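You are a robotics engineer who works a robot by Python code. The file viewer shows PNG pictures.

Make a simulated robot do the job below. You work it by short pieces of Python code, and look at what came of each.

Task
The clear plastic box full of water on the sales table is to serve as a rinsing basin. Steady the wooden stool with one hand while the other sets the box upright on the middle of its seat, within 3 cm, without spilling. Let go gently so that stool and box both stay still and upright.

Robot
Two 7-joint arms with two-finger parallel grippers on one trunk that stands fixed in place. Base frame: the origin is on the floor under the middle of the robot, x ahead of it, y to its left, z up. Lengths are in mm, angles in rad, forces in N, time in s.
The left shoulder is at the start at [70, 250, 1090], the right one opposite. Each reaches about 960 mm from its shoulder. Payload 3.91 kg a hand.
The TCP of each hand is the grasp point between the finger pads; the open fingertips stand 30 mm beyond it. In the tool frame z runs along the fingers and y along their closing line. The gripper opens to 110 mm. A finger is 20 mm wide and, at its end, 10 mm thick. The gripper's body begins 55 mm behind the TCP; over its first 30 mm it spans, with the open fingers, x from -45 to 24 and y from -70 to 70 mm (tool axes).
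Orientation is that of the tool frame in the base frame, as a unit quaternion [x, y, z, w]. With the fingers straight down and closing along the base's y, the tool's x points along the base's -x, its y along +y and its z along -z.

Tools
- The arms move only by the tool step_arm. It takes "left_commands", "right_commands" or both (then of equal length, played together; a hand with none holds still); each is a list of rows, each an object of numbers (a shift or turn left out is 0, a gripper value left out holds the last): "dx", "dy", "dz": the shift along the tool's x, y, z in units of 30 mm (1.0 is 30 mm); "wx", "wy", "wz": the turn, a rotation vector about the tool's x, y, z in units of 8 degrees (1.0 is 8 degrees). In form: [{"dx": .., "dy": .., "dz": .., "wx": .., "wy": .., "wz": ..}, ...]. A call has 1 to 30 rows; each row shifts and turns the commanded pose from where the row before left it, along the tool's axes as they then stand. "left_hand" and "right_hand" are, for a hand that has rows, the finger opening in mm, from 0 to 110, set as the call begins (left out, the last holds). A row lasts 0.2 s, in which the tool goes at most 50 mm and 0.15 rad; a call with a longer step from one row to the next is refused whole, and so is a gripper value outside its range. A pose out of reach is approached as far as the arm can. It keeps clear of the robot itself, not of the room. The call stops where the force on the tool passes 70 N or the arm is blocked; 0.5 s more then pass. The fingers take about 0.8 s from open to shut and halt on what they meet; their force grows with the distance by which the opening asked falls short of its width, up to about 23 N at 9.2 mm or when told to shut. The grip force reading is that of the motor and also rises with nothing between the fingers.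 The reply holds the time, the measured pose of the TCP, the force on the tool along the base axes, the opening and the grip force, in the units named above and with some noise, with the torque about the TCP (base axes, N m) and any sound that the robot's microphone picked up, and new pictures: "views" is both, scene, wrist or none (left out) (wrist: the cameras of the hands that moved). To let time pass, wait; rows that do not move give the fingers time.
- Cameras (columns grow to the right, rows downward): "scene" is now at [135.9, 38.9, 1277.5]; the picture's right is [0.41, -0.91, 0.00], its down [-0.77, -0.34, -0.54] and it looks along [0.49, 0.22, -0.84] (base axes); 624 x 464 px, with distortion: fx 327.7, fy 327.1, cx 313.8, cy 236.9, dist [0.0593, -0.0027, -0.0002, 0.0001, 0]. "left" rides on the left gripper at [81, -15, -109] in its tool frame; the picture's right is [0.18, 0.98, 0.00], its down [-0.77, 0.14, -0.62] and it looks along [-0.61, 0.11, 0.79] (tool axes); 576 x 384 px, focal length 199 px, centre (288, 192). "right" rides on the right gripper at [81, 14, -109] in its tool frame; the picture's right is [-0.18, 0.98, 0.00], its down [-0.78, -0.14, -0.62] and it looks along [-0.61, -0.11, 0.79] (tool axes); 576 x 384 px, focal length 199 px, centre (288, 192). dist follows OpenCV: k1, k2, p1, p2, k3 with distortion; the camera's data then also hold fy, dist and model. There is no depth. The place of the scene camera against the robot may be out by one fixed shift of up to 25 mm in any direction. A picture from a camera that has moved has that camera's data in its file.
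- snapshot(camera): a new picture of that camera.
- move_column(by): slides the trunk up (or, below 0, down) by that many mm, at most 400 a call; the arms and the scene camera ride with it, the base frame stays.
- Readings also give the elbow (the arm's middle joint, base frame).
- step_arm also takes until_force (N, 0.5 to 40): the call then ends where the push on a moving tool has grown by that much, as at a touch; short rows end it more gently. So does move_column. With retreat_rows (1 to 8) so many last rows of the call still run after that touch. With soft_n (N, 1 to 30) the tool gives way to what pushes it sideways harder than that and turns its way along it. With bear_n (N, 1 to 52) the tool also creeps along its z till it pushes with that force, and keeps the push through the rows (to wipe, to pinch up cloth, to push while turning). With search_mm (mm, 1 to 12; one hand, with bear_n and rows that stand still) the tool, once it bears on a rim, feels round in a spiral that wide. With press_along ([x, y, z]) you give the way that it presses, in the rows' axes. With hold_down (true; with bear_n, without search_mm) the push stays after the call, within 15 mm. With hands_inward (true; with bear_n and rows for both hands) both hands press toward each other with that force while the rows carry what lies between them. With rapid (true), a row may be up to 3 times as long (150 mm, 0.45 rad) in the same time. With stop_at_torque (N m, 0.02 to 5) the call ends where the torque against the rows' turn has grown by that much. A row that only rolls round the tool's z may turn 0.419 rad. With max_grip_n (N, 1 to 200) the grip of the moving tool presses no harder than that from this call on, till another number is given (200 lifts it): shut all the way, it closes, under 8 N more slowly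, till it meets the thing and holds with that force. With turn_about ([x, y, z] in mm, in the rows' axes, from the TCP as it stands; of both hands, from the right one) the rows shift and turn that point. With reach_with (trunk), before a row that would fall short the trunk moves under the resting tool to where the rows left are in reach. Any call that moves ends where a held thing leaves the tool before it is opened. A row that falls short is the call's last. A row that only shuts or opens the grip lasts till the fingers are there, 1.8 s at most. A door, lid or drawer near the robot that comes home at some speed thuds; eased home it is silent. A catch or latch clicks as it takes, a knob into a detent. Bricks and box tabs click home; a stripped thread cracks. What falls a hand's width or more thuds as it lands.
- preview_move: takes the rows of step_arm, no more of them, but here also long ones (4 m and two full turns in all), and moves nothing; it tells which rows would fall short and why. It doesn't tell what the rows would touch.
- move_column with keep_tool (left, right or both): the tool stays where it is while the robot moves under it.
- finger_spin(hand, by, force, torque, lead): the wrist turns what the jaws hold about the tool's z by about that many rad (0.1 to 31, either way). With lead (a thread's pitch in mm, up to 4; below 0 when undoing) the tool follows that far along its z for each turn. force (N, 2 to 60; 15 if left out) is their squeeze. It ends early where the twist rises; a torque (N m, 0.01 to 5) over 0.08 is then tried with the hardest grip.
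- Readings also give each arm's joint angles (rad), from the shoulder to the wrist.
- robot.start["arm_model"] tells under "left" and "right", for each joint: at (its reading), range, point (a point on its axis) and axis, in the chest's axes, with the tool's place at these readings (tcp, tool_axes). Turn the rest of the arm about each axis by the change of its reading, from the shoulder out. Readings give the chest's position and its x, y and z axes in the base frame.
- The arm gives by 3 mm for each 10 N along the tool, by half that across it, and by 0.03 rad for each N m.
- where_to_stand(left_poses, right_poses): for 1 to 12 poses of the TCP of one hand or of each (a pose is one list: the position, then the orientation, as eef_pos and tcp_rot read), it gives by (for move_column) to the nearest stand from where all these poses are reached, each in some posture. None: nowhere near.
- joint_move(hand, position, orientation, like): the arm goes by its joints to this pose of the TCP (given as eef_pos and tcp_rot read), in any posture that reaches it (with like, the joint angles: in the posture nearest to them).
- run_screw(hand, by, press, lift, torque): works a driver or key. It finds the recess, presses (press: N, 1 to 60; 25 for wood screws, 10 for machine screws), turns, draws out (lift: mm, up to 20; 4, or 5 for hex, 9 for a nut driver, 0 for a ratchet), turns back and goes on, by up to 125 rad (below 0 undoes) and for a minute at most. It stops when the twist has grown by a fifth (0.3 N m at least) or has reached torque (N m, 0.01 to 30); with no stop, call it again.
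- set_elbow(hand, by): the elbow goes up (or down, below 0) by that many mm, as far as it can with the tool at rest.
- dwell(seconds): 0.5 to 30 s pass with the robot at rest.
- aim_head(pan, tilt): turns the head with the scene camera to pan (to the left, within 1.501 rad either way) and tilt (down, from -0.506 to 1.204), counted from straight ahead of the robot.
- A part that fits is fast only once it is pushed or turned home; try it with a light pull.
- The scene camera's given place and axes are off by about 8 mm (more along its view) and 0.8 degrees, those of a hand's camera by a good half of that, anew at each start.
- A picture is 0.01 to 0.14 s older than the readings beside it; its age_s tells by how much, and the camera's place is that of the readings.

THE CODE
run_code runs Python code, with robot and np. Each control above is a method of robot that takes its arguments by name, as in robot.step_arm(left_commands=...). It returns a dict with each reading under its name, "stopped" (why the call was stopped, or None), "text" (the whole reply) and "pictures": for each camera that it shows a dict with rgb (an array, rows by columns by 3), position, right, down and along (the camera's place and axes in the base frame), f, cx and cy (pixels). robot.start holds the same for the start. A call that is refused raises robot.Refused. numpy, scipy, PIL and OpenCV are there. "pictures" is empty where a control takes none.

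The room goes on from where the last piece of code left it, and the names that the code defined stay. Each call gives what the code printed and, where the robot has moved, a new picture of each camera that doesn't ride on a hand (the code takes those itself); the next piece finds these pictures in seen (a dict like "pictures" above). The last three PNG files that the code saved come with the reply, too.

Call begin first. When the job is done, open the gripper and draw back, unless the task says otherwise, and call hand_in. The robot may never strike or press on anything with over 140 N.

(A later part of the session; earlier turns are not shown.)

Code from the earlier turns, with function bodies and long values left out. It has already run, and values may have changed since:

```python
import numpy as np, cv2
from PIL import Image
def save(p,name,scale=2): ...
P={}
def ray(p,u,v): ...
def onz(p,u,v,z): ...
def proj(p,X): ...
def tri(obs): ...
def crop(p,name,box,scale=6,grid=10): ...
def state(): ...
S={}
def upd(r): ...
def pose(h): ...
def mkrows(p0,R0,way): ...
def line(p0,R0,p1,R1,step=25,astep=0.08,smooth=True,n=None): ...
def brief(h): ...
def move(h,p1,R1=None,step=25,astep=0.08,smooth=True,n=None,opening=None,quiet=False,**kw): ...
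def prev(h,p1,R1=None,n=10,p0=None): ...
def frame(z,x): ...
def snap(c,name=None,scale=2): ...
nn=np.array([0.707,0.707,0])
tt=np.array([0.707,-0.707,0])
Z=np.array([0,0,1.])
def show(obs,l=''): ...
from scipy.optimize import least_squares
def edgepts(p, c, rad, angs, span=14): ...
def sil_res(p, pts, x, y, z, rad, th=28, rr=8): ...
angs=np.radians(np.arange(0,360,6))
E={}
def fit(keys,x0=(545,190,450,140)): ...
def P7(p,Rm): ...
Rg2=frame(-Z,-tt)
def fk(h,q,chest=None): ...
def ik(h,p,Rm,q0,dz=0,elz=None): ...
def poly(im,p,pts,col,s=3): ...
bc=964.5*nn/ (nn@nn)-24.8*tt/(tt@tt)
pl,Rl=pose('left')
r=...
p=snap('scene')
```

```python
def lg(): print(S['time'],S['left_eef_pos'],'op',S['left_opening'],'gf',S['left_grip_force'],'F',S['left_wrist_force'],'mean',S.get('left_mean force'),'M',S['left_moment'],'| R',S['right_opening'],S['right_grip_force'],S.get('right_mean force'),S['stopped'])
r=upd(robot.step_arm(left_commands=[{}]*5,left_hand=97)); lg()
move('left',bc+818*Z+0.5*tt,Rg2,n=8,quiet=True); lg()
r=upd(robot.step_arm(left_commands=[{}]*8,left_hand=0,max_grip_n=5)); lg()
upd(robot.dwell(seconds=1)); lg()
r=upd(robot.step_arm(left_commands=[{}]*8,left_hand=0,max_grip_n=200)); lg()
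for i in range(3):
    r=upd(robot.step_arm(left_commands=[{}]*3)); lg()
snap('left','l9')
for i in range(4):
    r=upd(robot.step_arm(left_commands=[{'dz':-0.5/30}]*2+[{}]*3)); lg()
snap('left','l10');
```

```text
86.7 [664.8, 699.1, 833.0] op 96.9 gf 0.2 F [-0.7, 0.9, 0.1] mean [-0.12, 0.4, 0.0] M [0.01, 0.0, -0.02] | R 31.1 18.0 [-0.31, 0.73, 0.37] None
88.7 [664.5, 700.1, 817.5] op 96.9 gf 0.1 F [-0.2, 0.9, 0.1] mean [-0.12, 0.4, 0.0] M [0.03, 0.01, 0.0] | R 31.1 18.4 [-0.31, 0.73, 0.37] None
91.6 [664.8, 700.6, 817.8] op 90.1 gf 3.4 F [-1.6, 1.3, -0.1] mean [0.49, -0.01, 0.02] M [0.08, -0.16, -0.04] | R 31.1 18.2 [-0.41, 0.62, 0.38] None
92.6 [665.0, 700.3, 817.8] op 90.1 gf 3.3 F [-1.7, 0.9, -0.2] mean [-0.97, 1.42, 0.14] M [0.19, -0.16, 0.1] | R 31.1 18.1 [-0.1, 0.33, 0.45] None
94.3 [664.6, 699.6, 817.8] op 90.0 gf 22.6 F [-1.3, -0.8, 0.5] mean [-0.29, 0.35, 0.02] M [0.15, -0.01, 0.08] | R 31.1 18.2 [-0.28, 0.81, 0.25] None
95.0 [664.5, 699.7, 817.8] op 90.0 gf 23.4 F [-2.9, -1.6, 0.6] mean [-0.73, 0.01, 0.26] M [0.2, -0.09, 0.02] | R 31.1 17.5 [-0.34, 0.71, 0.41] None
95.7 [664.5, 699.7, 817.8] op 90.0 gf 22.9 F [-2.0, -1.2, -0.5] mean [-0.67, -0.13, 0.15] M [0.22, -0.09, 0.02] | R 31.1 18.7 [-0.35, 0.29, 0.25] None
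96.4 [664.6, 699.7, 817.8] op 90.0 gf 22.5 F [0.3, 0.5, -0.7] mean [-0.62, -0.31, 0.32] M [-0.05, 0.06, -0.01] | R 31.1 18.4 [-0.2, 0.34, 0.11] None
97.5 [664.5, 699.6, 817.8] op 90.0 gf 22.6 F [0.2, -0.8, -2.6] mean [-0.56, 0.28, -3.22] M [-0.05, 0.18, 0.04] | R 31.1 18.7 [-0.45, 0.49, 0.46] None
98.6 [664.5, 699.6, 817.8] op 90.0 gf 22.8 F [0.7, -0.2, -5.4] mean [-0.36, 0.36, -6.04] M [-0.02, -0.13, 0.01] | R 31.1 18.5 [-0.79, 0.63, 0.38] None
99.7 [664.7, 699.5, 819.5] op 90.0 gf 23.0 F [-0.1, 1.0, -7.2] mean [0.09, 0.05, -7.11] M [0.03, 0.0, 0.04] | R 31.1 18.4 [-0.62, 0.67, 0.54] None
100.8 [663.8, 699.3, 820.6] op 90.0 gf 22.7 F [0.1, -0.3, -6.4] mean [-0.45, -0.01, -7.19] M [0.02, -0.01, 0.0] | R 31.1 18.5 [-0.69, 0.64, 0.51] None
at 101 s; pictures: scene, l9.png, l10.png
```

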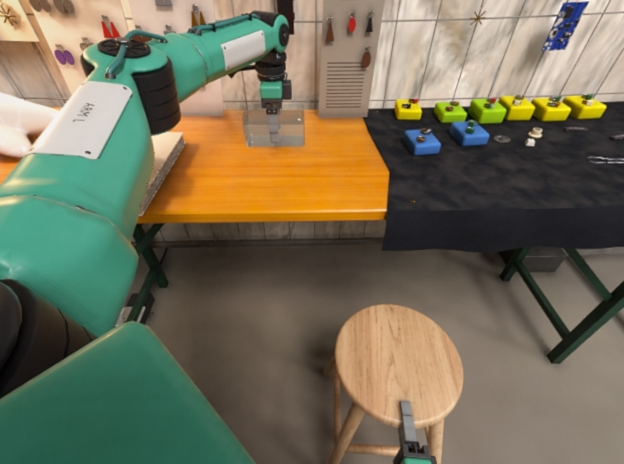

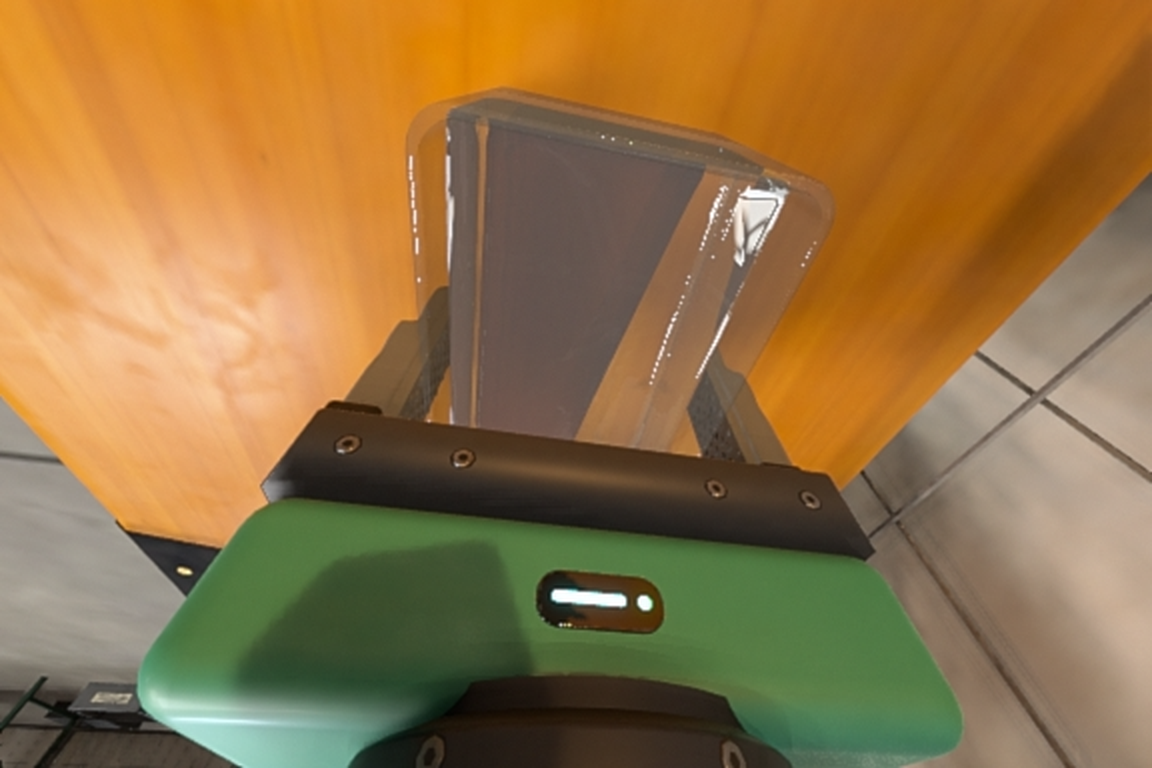

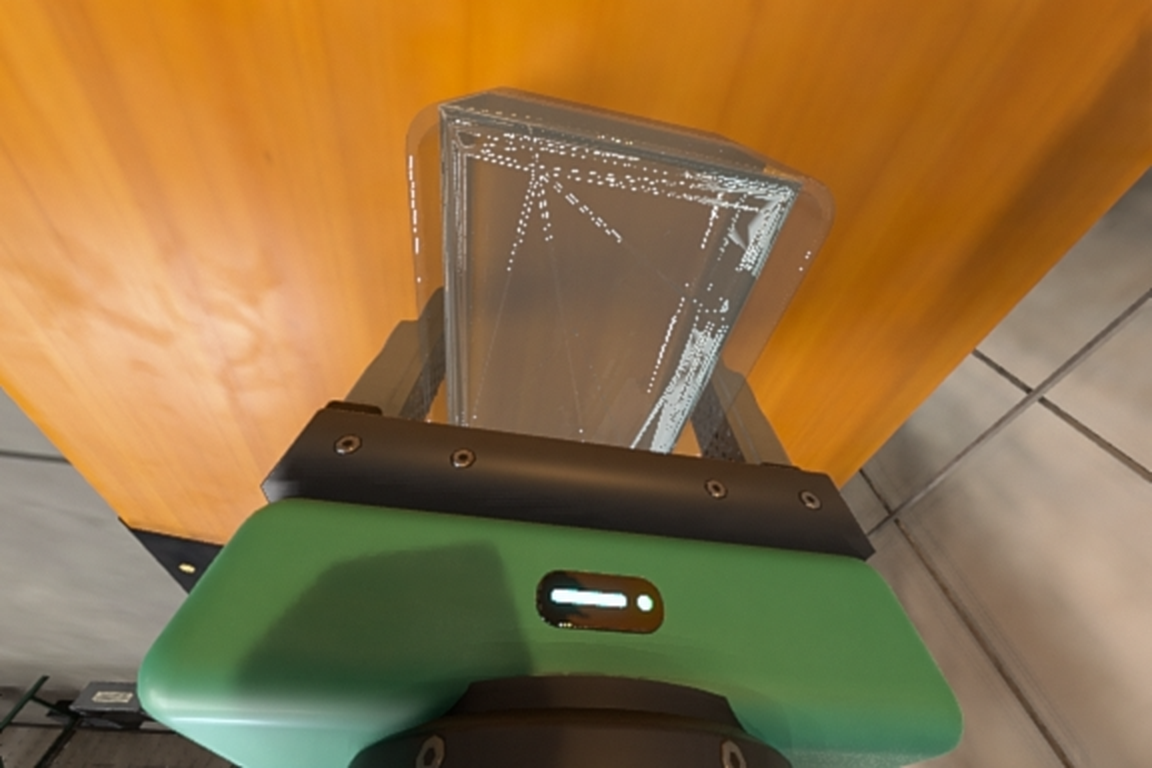

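```python
upd(robot.dwell(seconds=4)); lg()
r=upd(robot.step_arm(left_commands=[{'dz':-0.2/30}]*12)); lg()
upd(robot.dwell(seconds=3)); lg()
snap('left','l11')
a=P['l10']['rgb'][30:230,190:430]; b=P['l11']['rgb'][30:230,190:430]
Image.fromarray(np.hstack([a,b])).resize((1440,600),Image.BICUBIC).save('a.png')
```

```text
104.8 [663.8, 699.2, 820.5] op 90.0 gf 22.5 F [0.1, 0.0, -7.1] mean [0.0, -0.03, -7.01] M [0.0, 0.01, 0.0] | R 31.1 17.9 [-0.65, 0.9, 0.73] None
107.3 [664.5, 699.7, 822.7] op 90.0 gf 23.0 F [-0.2, 0.2, -7.6] mean [0.0, -0.03, -7.01] M [-0.01, 0.03, 0.0] | R 31.1 18.8 [-0.65, 0.9, 0.73] None
110.3 [664.5, 699.8, 822.7] op 90.0 gf 22.6 F [-0.7, -0.4, -7.3] mean [-0.04, 0.11, -7.02] M [0.01, 0.0, 0.02] | R 31.1 18.4 [-0.48, 0.95, 0.63] None
at 110 s; pictures: scene, l11.png, a.png
```

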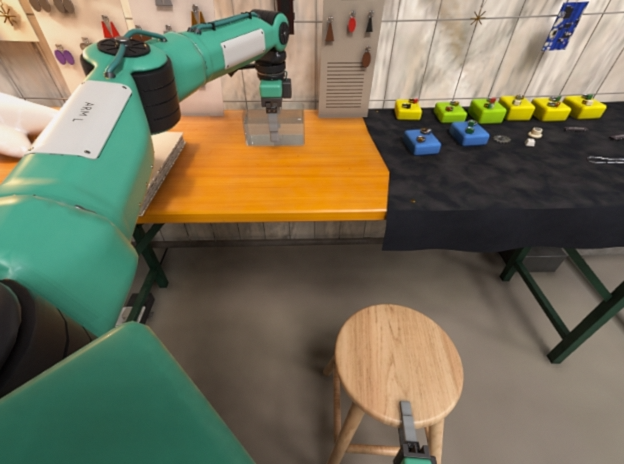

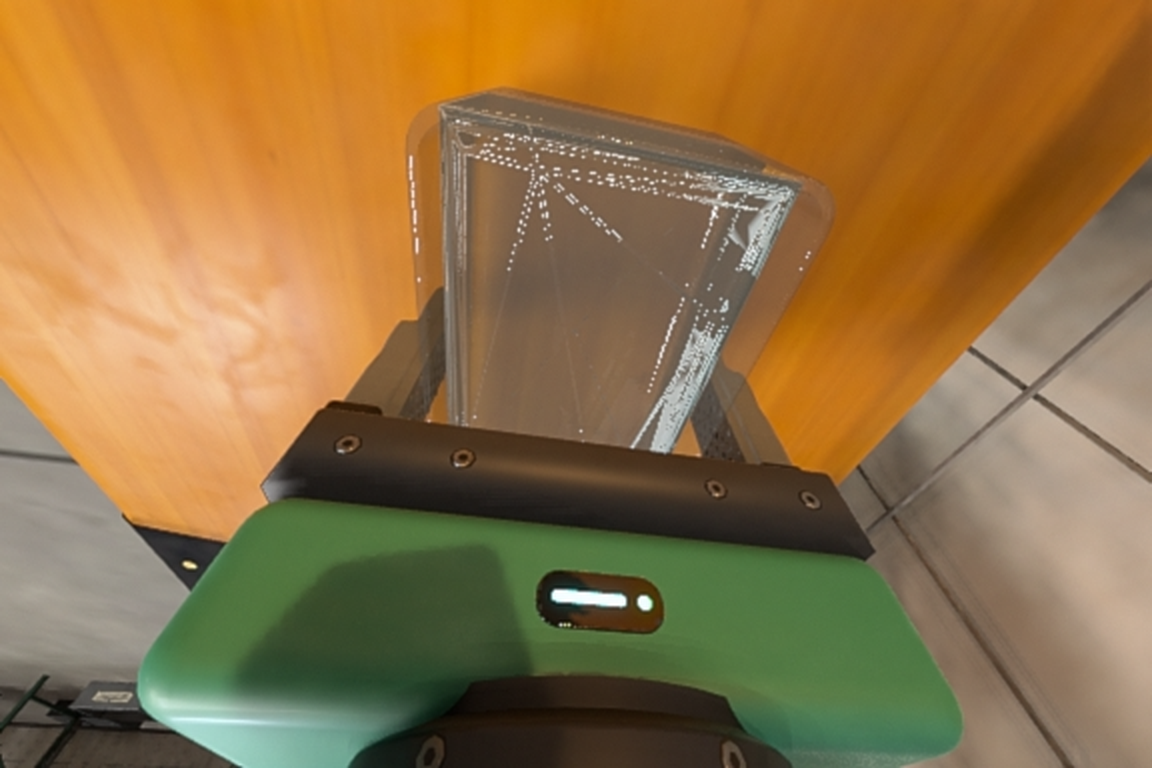

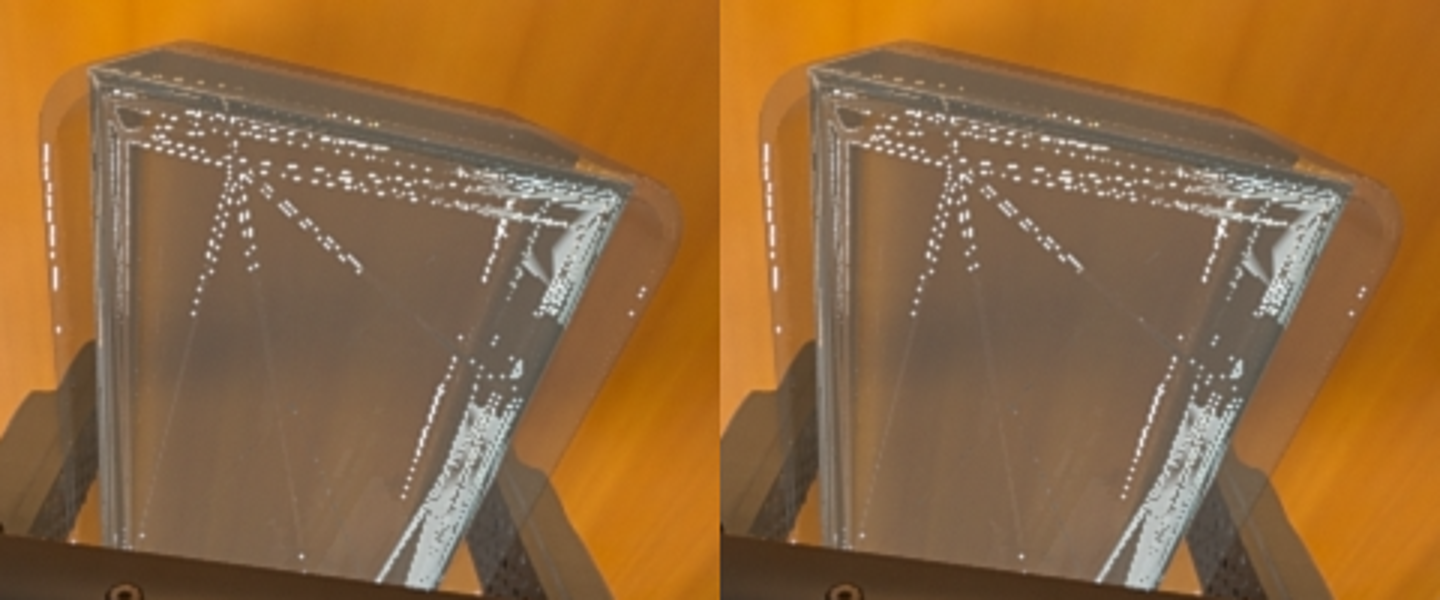

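```python
def ok():
    upd(robot.dwell(seconds=0.8)); lg()
    assert S['left_grip_force']>18 and S['left_mean force'][2]<-6, 'grip'
pl,Rl=pose('left')
move('left',pl+7*Z,Rg2,n=8,quiet=True); ok()
move('left',np.r_[pl[:2],853],Rg2,n=15,quiet=True); ok()
prev('left',[550,185,853],Rg2,n=20)
move('left',[615,570,853],Rg2,n=30); ok()
snap('left','l12');
```

```text
112.9 [663.6, 698.5, 832.0] op 90.0 gf 22.8 F [0.1, -0.1, -7.0] mean [0.08, 0.04, -6.96] M [0.01, 0.0, -0.02] | R 31.1 19.1 [-0.54, 0.99, 0.51] None
116.8 [665.6, 699.9, 853.8] op 90.0 gf 23.1 F [0.1, -0.3, -6.5] mean [0.13, 0.19, -7.11] M [0.02, 0.01, 0.03] | R 31.1 18.3 [-0.49, 0.73, 0.52] None
every row is in reach
left pos [614.1, 571.2, 852.8] rot [0.382, 0.924, 0.001, -0.001] F [-0.4, -0.2, -6.6] M [0.02, -0.01, 0.0] open 90.0 gf 22.8 q [1.815, 1.157, -1.78, 1.332, 1.656, -1.607, -0.62] elbow [245.1, 607.7, 1032.5] t 122.9 stopped None
123.7 [614.1, 571.3, 852.9] op 90.0 gf 23.1 F [0.4, 0.1, -6.9] mean [0.27, -0.09, -6.87] M [0.03, -0.01, -0.01] | R 31.1 18.6 [-0.75, 1.41, 0.18] None
at 124 s; pictures: scene, l12.png
```

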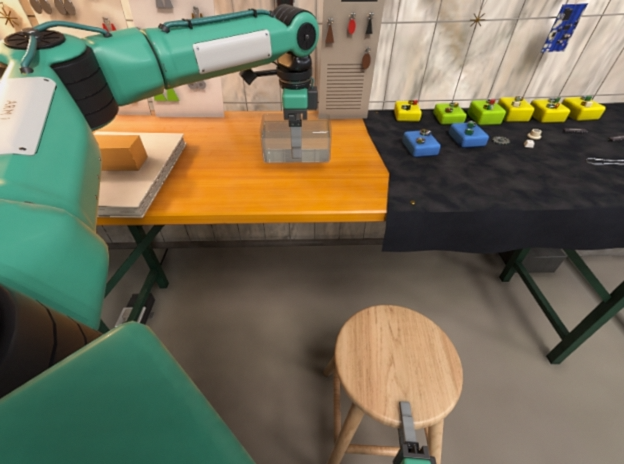

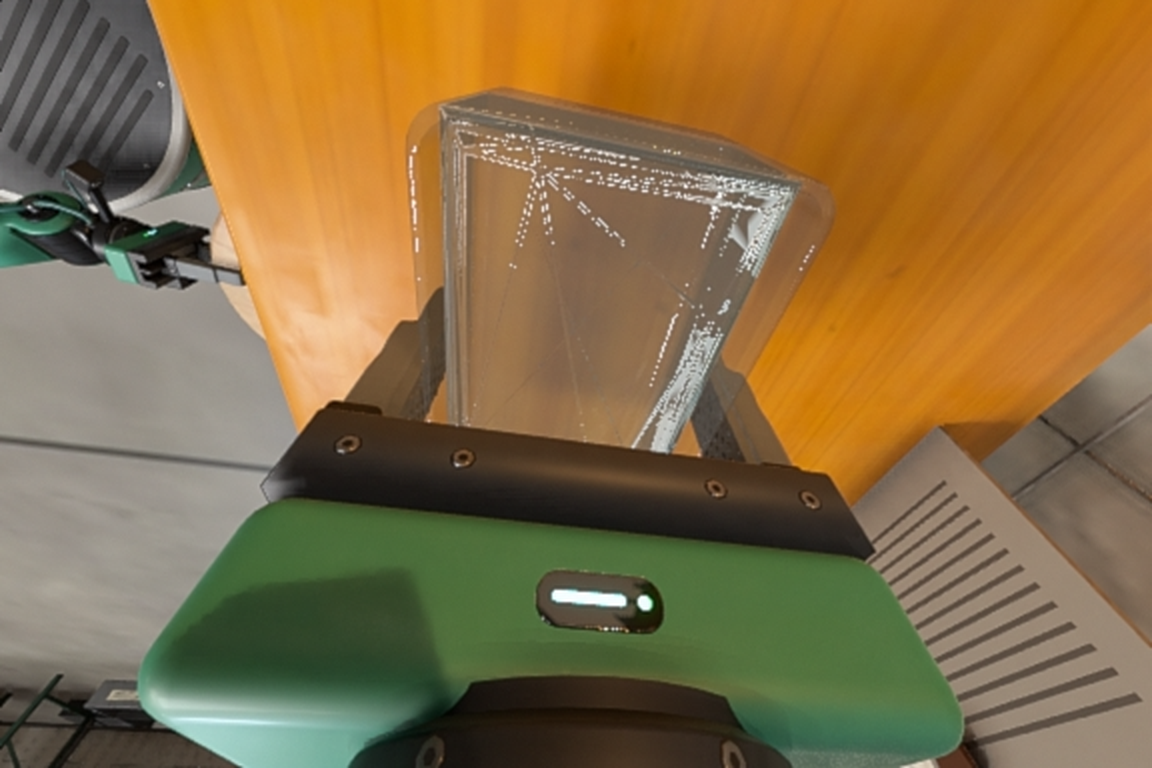

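```python
move('left',[570,380,853],Rg2,n=30); ok()
move('left',[550,185,853],Rg2,n=30); ok()
r=upd(robot.aim_head(pan=0.45,tilt=0.95))
snap('left','l13'); snap('scene','s6')
prev('left',[550,185,500],Rg2,n=20)
```

```text
left pos [571.3, 377.6, 853.1] rot [0.382, 0.924, 0.001, -0.001] F [0.9, -0.2, -7.5] M [-0.01, 0.0, -0.03] open 90.0 gf 22.6 q [1.845, 1.08, -1.78, 1.777, 1.7, -1.58, -0.101] elbow [271.0, 595.2, 1038.9] t 130.0 stopped None
130.9 [571.3, 377.7, 853.2] op 90.0 gf 22.6 F [-0.1, -0.2, -7.6] mean [0.02, 0.1, -7.19] M [-0.01, -0.01, -0.03] | R 31.1 18.0 [-0.51, 1.33, 0.4] None
left pos [549.1, 186.0, 851.2] rot [0.383, 0.924, -0.002, 0.002] F [-0.1, -0.8, -6.3] M [-0.03, -0.02, -0.01] open 90.0 gf 21.9 q [1.817, 0.754, -1.738, 1.894, 1.738, -1.513, 0.333] elbow [363.5, 509.6, 1060.5] t 137.6 stopped None
138.4 [549.1, 186.0, 851.1] op 90.0 gf 23.2 F [0.4, -0.5, -7.3] mean [0.0, 0.07, -7.27] M [0.01, 0.01, 0.01] | R 31.1 18.2 [-0.7, 1.29, 0.51] None
every row is in reach
at 140 s; pictures: scene, l13.png, s6.png
```

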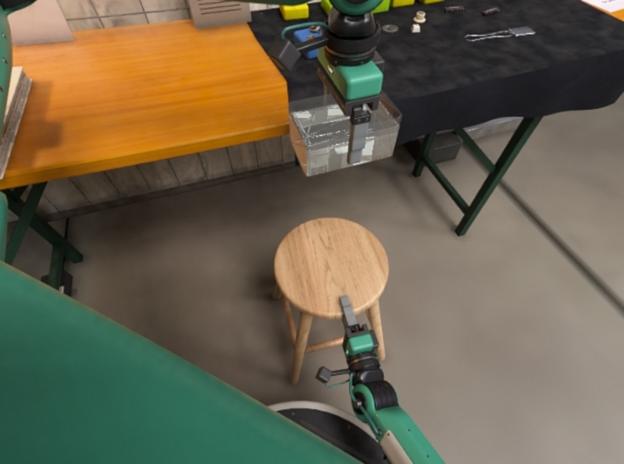

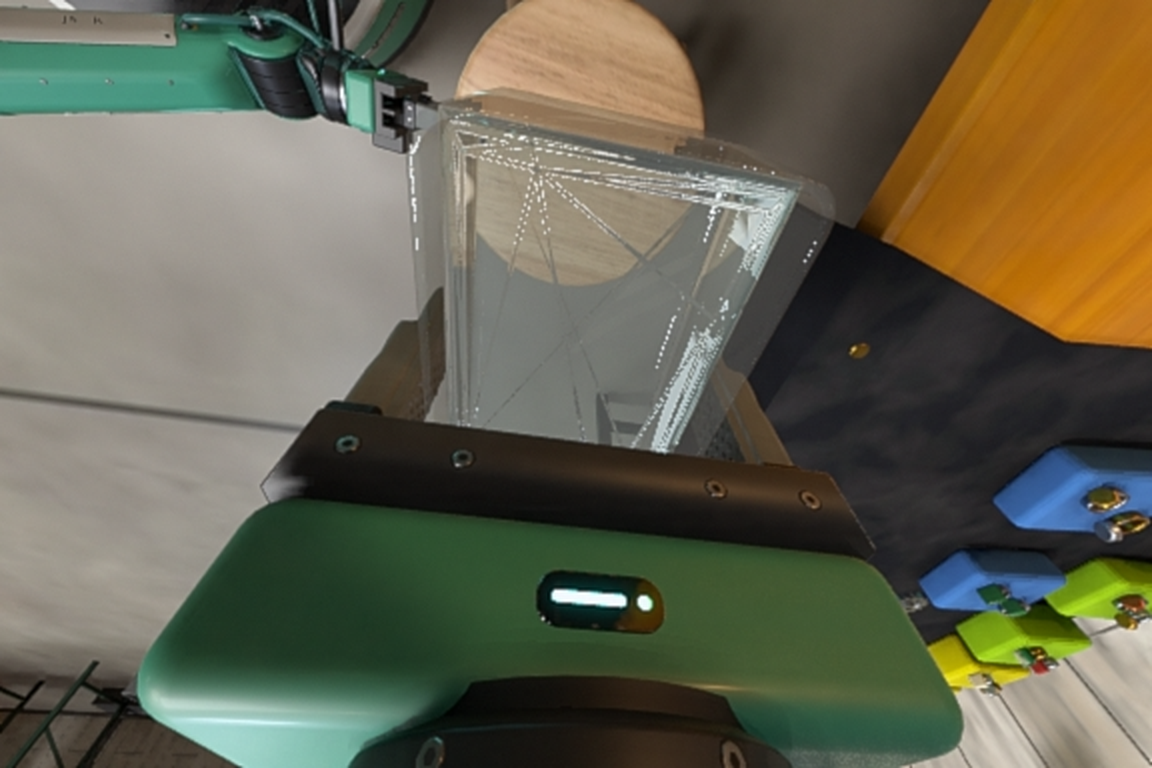

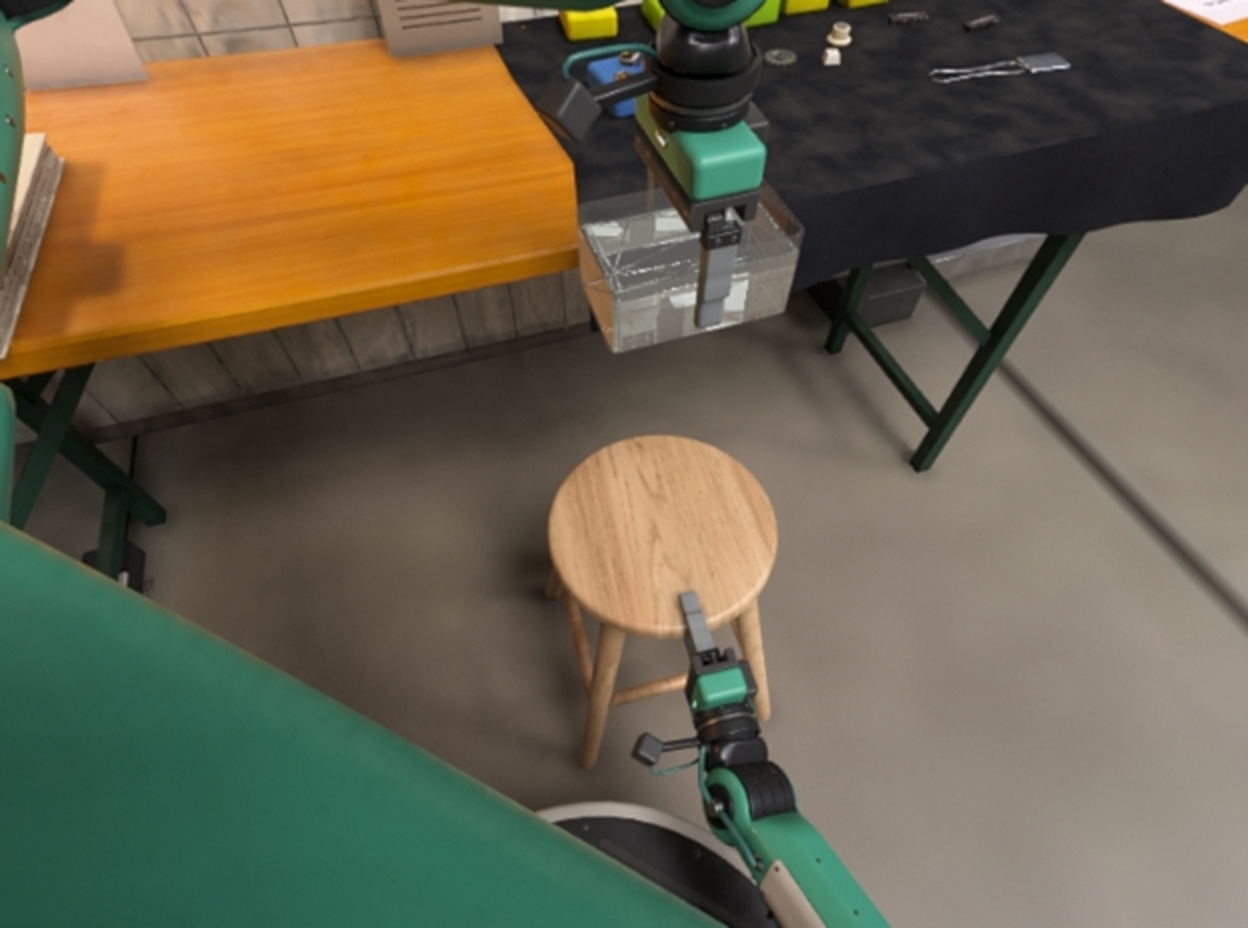

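```python
move('left',[550,185,700],Rg2,n=26); ok(); print('elbow n',np.array(S['left_elbow'])@nn)
snap('left','l14')
move('left',[550,185,570],Rg2,n=26); ok(); print('elbow n',np.array(S['left_elbow'])@nn)
snap('left','l15'); snap('scene','s7')
for k in ['l13','l14','l15']:
    E[k]=edgepts(P[k],[550,185,443],144,angs,span=10)
def fitc(keys,z=450.,x0=(550,185,144)):
    f=lambda x:np.concatenate([sil_res(P[k],E[k],x[0],x[1],z,x[2],th=31) for k in keys])
    s=least_squares(f,x0,loss='cauchy',f_scale=1.0,diff_step=1e-3); print(keys,s.x.round(1),'med',np.median(np.abs(s.fun)).round(2)); return s.x
for k in ['l13','l14','l15','r1','r2']: fitc([k])
```

```text
left pos [549.9, 185.8, 700.5] rot [0.383, 0.924, 0.003, 0.001] F [1.0, 0.2, -7.1] M [0.01, -0.02, 0.01] open 90.0 gf 23.0 q [1.606, 0.723, -1.874, 1.869, 1.503, -1.299, 0.368] elbow [386.4, 501.1, 994.6] t 144.9 stopped None
145.8 [549.9, 185.7, 700.7] op 90.0 gf 22.8 F [0.4, 0.4, -7.1] mean [0.09, 0.23, -6.69] M [0.02, 0.03, -0.01] | R 31.1 18.5 [-0.69, 3.08, 0.31] None
elbow n 627.4625
left pos [549.9, 186.6, 569.4] rot [0.383, 0.924, 0.001, -0.001] F [-0.5, 0.1, -7.3] M [-0.02, -0.04, 0.02] open 90.0 gf 23.0 q [1.405, 0.651, -1.957, 1.719, 1.344, -1.117, 0.361] elbow [393.2, 479.2, 928.6] t 151.6 stopped None
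152.4 [549.8, 186.6, 569.3] op 90.0 gf 22.2 F [-0.3, -0.6, -6.8] mean [-0.01, 0.07, -7.23] M [-0.02, -0.02, -0.03] | R 31.1 18.7 [-0.83, 2.62, 0.49] None
elbow n 614.7365
['l13'] [550.7 184.8 146.5] med 1.07
['l14'] [555.  182.2 146.2] med 1.17
['l15'] [549.6 185.  141.8] med 0.53
['r1'] [551.3 182.6 144.9] med 0.48
['r2'] [551.  184.1 145.5] med 0.28
at 153 s; pictures: scene, l14.png, l15.png, s7.png
```

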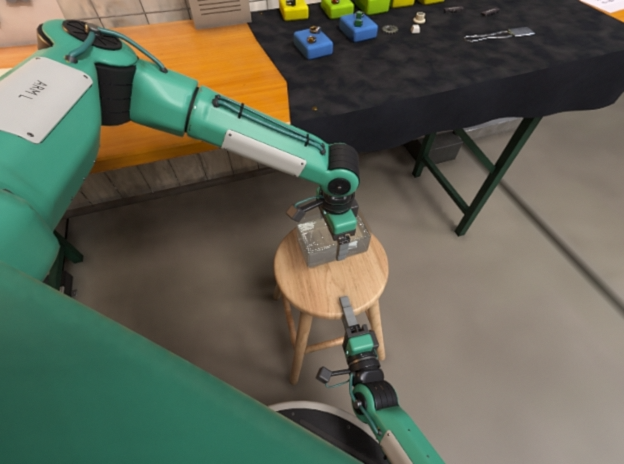

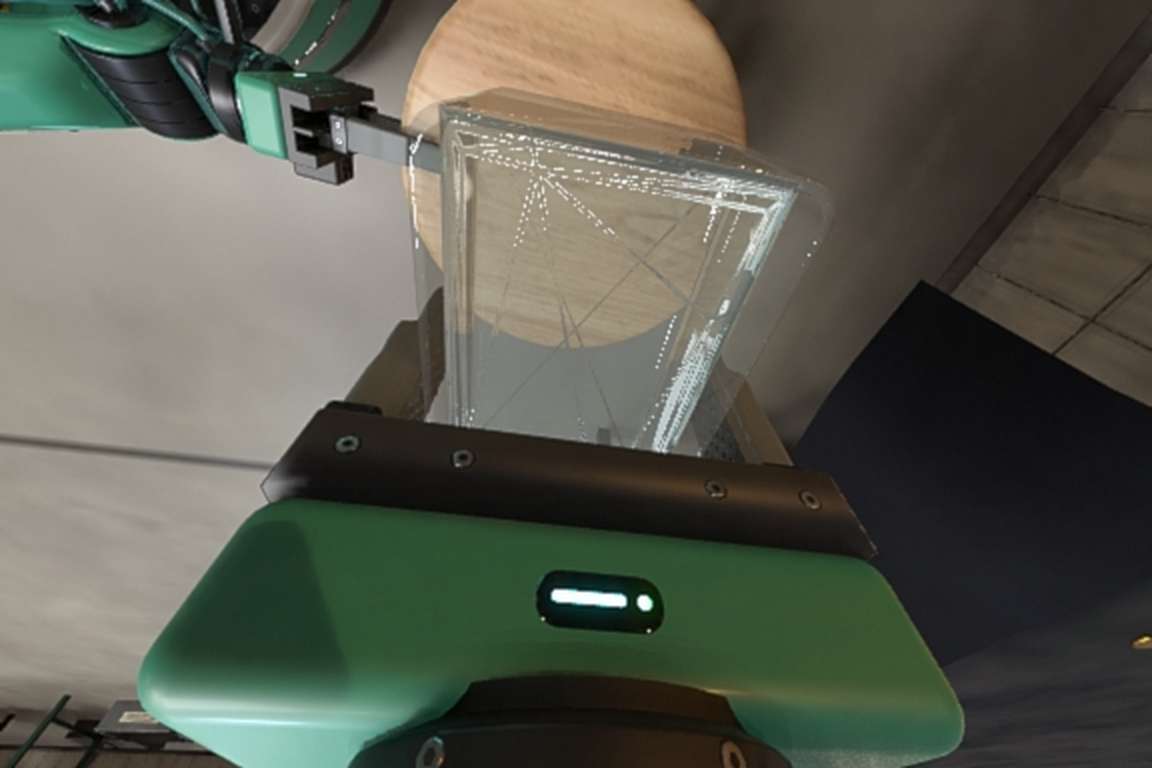

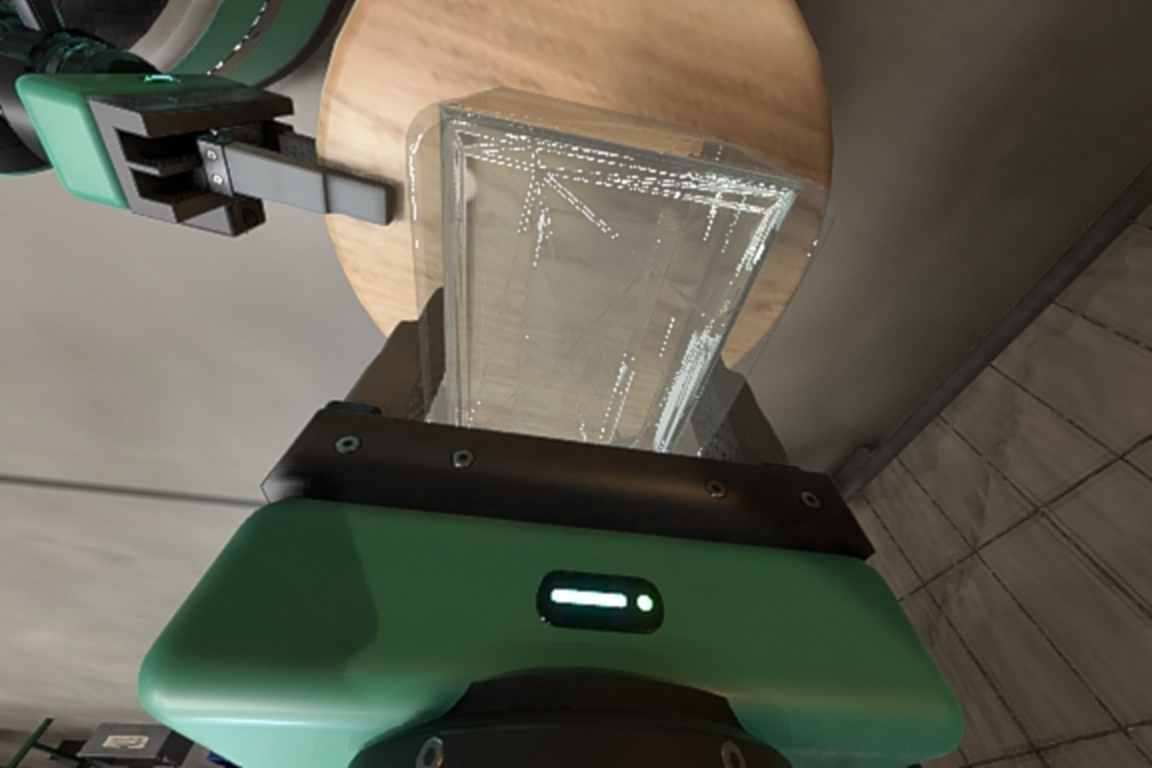

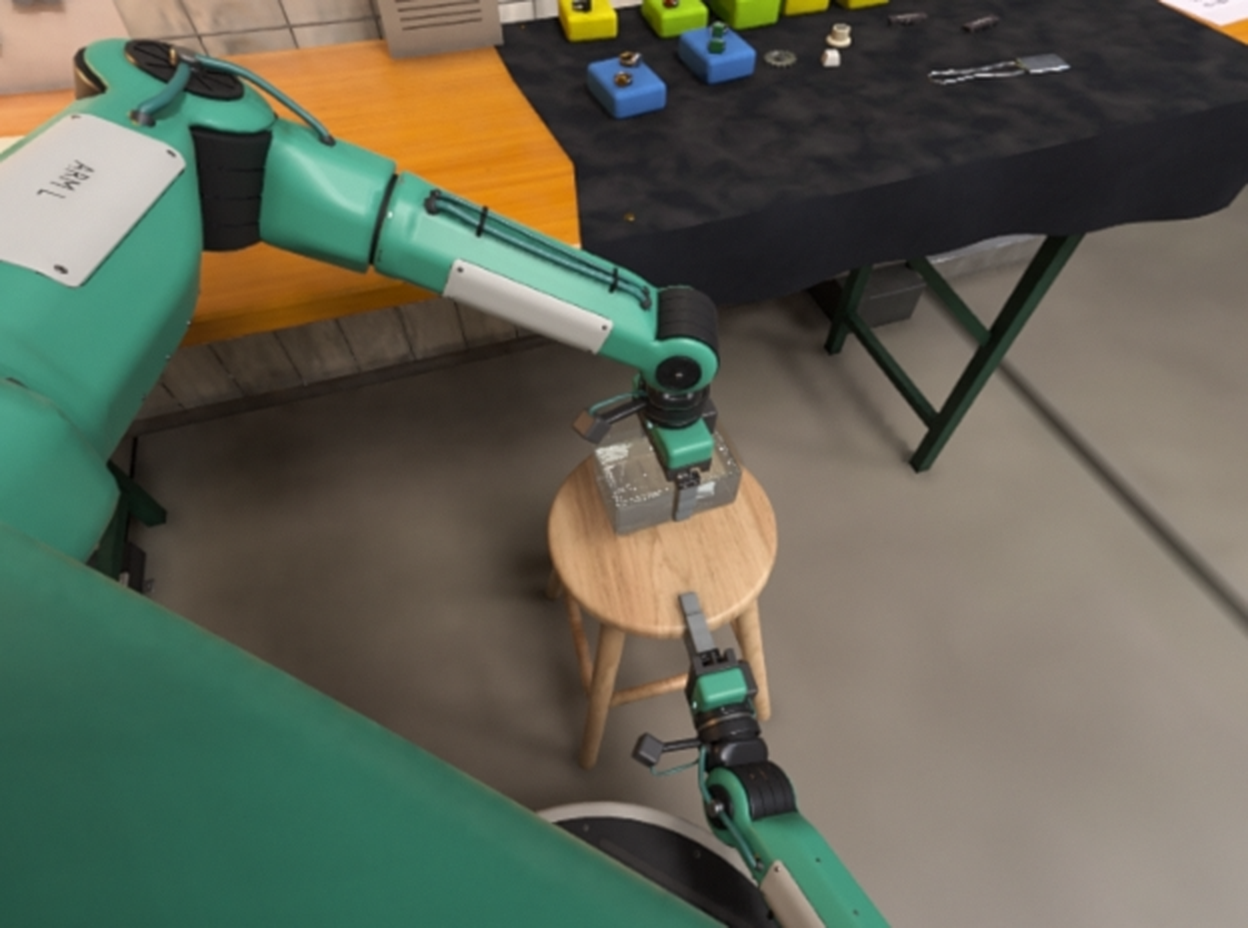

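```python
pr,Rr=pose('right'); print('tool y in base',Rr.apply([0,1,0]).round(2))
dv=Rr.inv().apply([0,0,-0.3])/30
r=upd(robot.step_arm(right_commands=[dict(dx=float(dv[0]),dy=float(dv[1]),dz=float(dv[2]))]*2+[{}]*4)); lg(); brief('right')
move('left',[551,184.5,511],Rg2,n=20); ok()
move('left',[551,184.5,492],Rg2,n=30,smooth=False,until_force=3.0)
upd(robot.dwell(seconds=1)); lg(); brief('right')
snap('left','l16');
```

```text
tool y in base [0. 0. 1.]
153.8 [549.8, 186.5, 569.3] op 90.0 gf 22.7 F [0.4, 0.1, -7.2] mean [0.25, 0.4, -7.31] M [0.0, 0.0, 0.02] | R 31.1 18.3 [-1.68, 2.68, 2.6] None
right pos [448.0, 100.9, 433.9] rot [0.299, 0.641, 0.64, 0.299] F [-1.3, 2.0, 4.2] M [-0.32, 0.27, 0.06] open 31.1 gf 18.3 q [0.059, 0.152, -1.004, 1.272, -2.409, -0.464, -2.114] elbow [106.6, -295.1, 594.0] t 153.8 stopped None
left pos [552.4, 185.1, 511.6] rot [0.383, 0.924, 0.001, -0.001] F [-0.7, -0.4, -6.7] M [-0.02, -0.01, -0.02] open 90.0 gf 21.9 q [1.319, 0.602, -1.981, 1.614, 1.299, -1.042, 0.347] elbow [398.2, 461.5, 899.7] t 157.9 stopped None
158.7 [551.8, 184.7, 512.0] op 90.0 gf 22.0 F [-1.0, 0.0, -7.8] mean [0.04, 0.29, -7.13] M [0.05, -0.02, 0.02] | R 31.1 18.8 [-1.02, 2.5, 2.91] None
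STOP stopped in row 23 (left hand): the force on the tool changed by as much as was asked; the commanded pose now lies on the row's line, as far along as the tool got
left pos [551.2, 183.1, 497.8] rot [0.383, 0.924, 0.0, 0.001] F [0.8, 0.4, -4.8] M [-0.13, -0.03, 0.03] open 90.0 gf 23.1 q [1.293, 0.592, -1.981, 1.588, 1.285, -1.025, 0.344] elbow [397.9, 456.5, 886.9] t 163.9 stopped stopped in row 23 (left hand): the force on the tool changed by as much as was asked; the commanded pose now lies on the row's line, as far along as the tool got
164.9 [551.2, 183.1, 497.8] op 90.0 gf 22.9 F [0.1, 0.0, -6.3] mean [0.08, 0.14, -5.58] M [-0.1, -0.06, 0.04] | R 31.1 18.4 [1.14, 0.28, 0.53] None
right pos [447.9, 100.7, 433.9] rot [0.299, 0.641, 0.64, 0.299] F [1.1, 0.0, 0.6] M [-0.27, 0.17, 0.05] open 31.1 gf 18.4 q [0.054, 0.152, -0.997, 1.283, -2.407, -0.457, -2.121] elbow [100.9, -291.6, 590.4] t 164.9 stopped None
at 165 s; pictures: scene, l16.png
```

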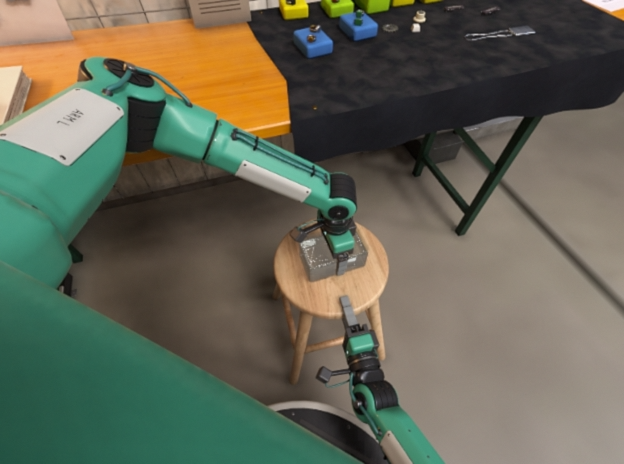

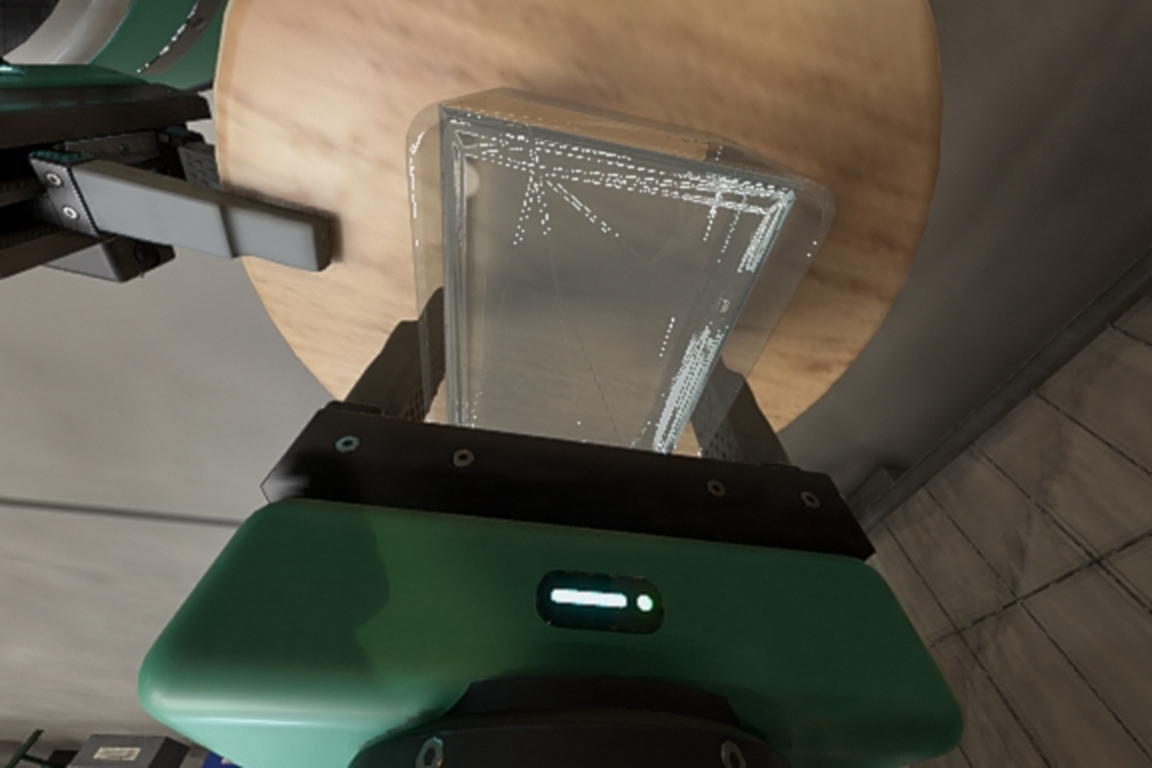

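```python
for i in range(10):
    r=upd(robot.step_arm(left_commands=[{'dz':0.25/30}]*2+[{}]*5)); lg()
    if S['left_mean force'][2]>-0.4: break
upd(robot.dwell(seconds=1.5)); lg(); brief('right')
snap('left','l17');
```

```text
166.3 [551.1, 183.1, 497.8] op 90.0 gf 22.3 F [0.7, -0.1, -6.0] mean [0.42, 0.06, -5.54] M [-0.15, -0.04, 0.03] | R 31.1 18.4 [1.3, -0.51, 0.19] None
167.8 [551.1, 183.1, 497.8] op 90.0 gf 22.2 F [0.6, 0.5, -5.3] mean [0.1, 0.34, -5.54] M [-0.16, -0.05, 0.03] | R 31.1 18.2 [1.08, -0.23, 0.49] None
169.5 [551.4, 183.2, 497.6] op 90.0 gf 22.7 F [-0.6, -0.4, -1.5] mean [-0.07, 0.07, -2.91] M [0.03, 0.31, -0.05] | R 31.1 18.5 [1.51, 0.14, 0.39] None
170.9 [551.4, 183.3, 497.6] op 90.0 gf 22.4 F [0.9, 0.6, -2.6] mean [-0.25, -0.02, -3.0] M [0.04, 0.26, -0.02] | R 31.1 18.3 [1.2, -0.26, 0.43] None
172.4 [551.1, 183.0, 497.6] op 90.0 gf 22.4 F [0.4, -0.3, 0.1] mean [-0.16, 0.61, 0.2] M [-0.37, -0.1, -0.18] | R 31.1 18.4 [1.35, -0.2, 0.36] None
173.9 [551.1, 183.0, 497.6] op 90.0 gf 22.7 F [-0.6, 1.4, 0.7] mean [-0.29, 0.34, 0.38] M [-0.54, -0.12, -0.02] | R 31.1 18.4 [1.25, 0.16, 0.21] None
right pos [447.8, 100.7, 433.9] rot [0.298, 0.641, 0.641, 0.299] F [1.5, 0.0, 0.0] M [0.01, -0.03, 0.02] open 31.1 gf 18.4 q [0.054, 0.152, -0.997, 1.283, -2.407, -0.456, -2.121] elbow [102.9, -293.6, 589.5] t 173.9 stopped None
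at 174 s; pictures: scene, l17.png
```

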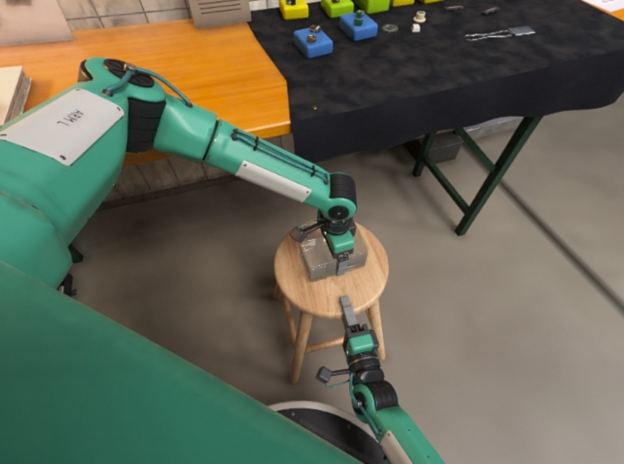

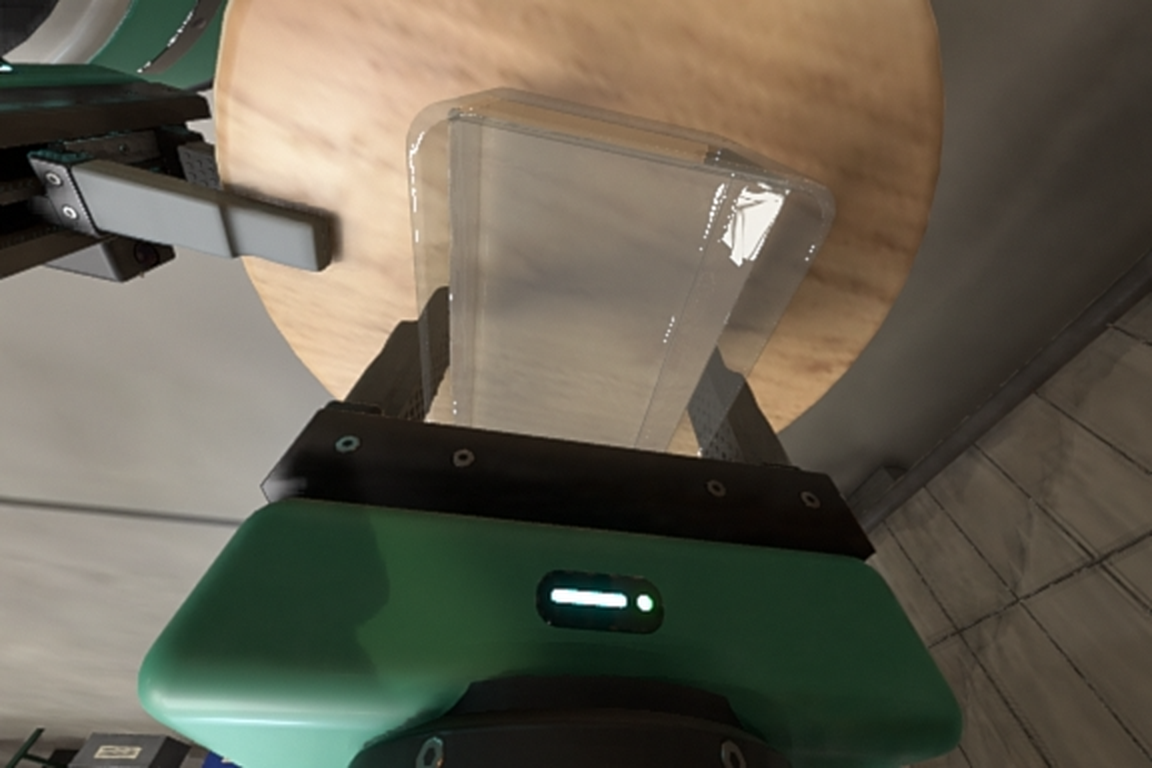

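```python
r=upd(robot.step_arm(left_commands=[{}]*6,left_hand=94)); lg()
r=upd(robot.step_arm(left_commands=[{}]*6,left_hand=108)); lg()
upd(robot.dwell(seconds=1)); snap('left','l18')
pl,Rl=pose('left')
move('left',pl+85*Z,Rg2,n=20,until_force=3); lg()
upd(robot.dwell(seconds=1)); snap('left','l19'); snap('scene','s8');
```

```text
178.2 [550.9, 183.2, 497.0] op 93.8 gf 0.1 F [-1.0, 0.4, -1.1] mean [-0.06, 0.13, -0.93] M [-0.01, -0.01, -0.02] | R 31.1 18.5 [1.1, 0.31, 0.34] None
179.8 [550.6, 183.1, 497.0] op 107.8 gf 0.1 F [-0.5, -0.2, 0.1] mean [-0.11, -0.11, -0.14] M [0.0, 0.03, -0.02] | R 31.1 18.3 [0.98, 0.1, -0.01] None
left pos [552.7, 183.5, 581.1] rot [0.382, 0.924, 0.0, -0.001] F [-0.4, 0.7, -0.7] M [0.0, 0.02, -0.02] open 107.8 gf 0.1 q [1.41, 0.658, -1.932, 1.726, 1.356, -1.141, 0.353] elbow [391.8, 476.9, 929.7] t 185.5 stopped None
185.5 [552.7, 183.5, 581.1] op 107.8 gf 0.1 F [-0.4, 0.7, -0.7] mean [-0.01, -0.1, 0.0] M [0.0, 0.02, -0.02] | R 31.1 18.7 [1.13, 0.19, 0.04] None
at 186 s; pictures: scene, l18.png, l19.png, s8.png
```

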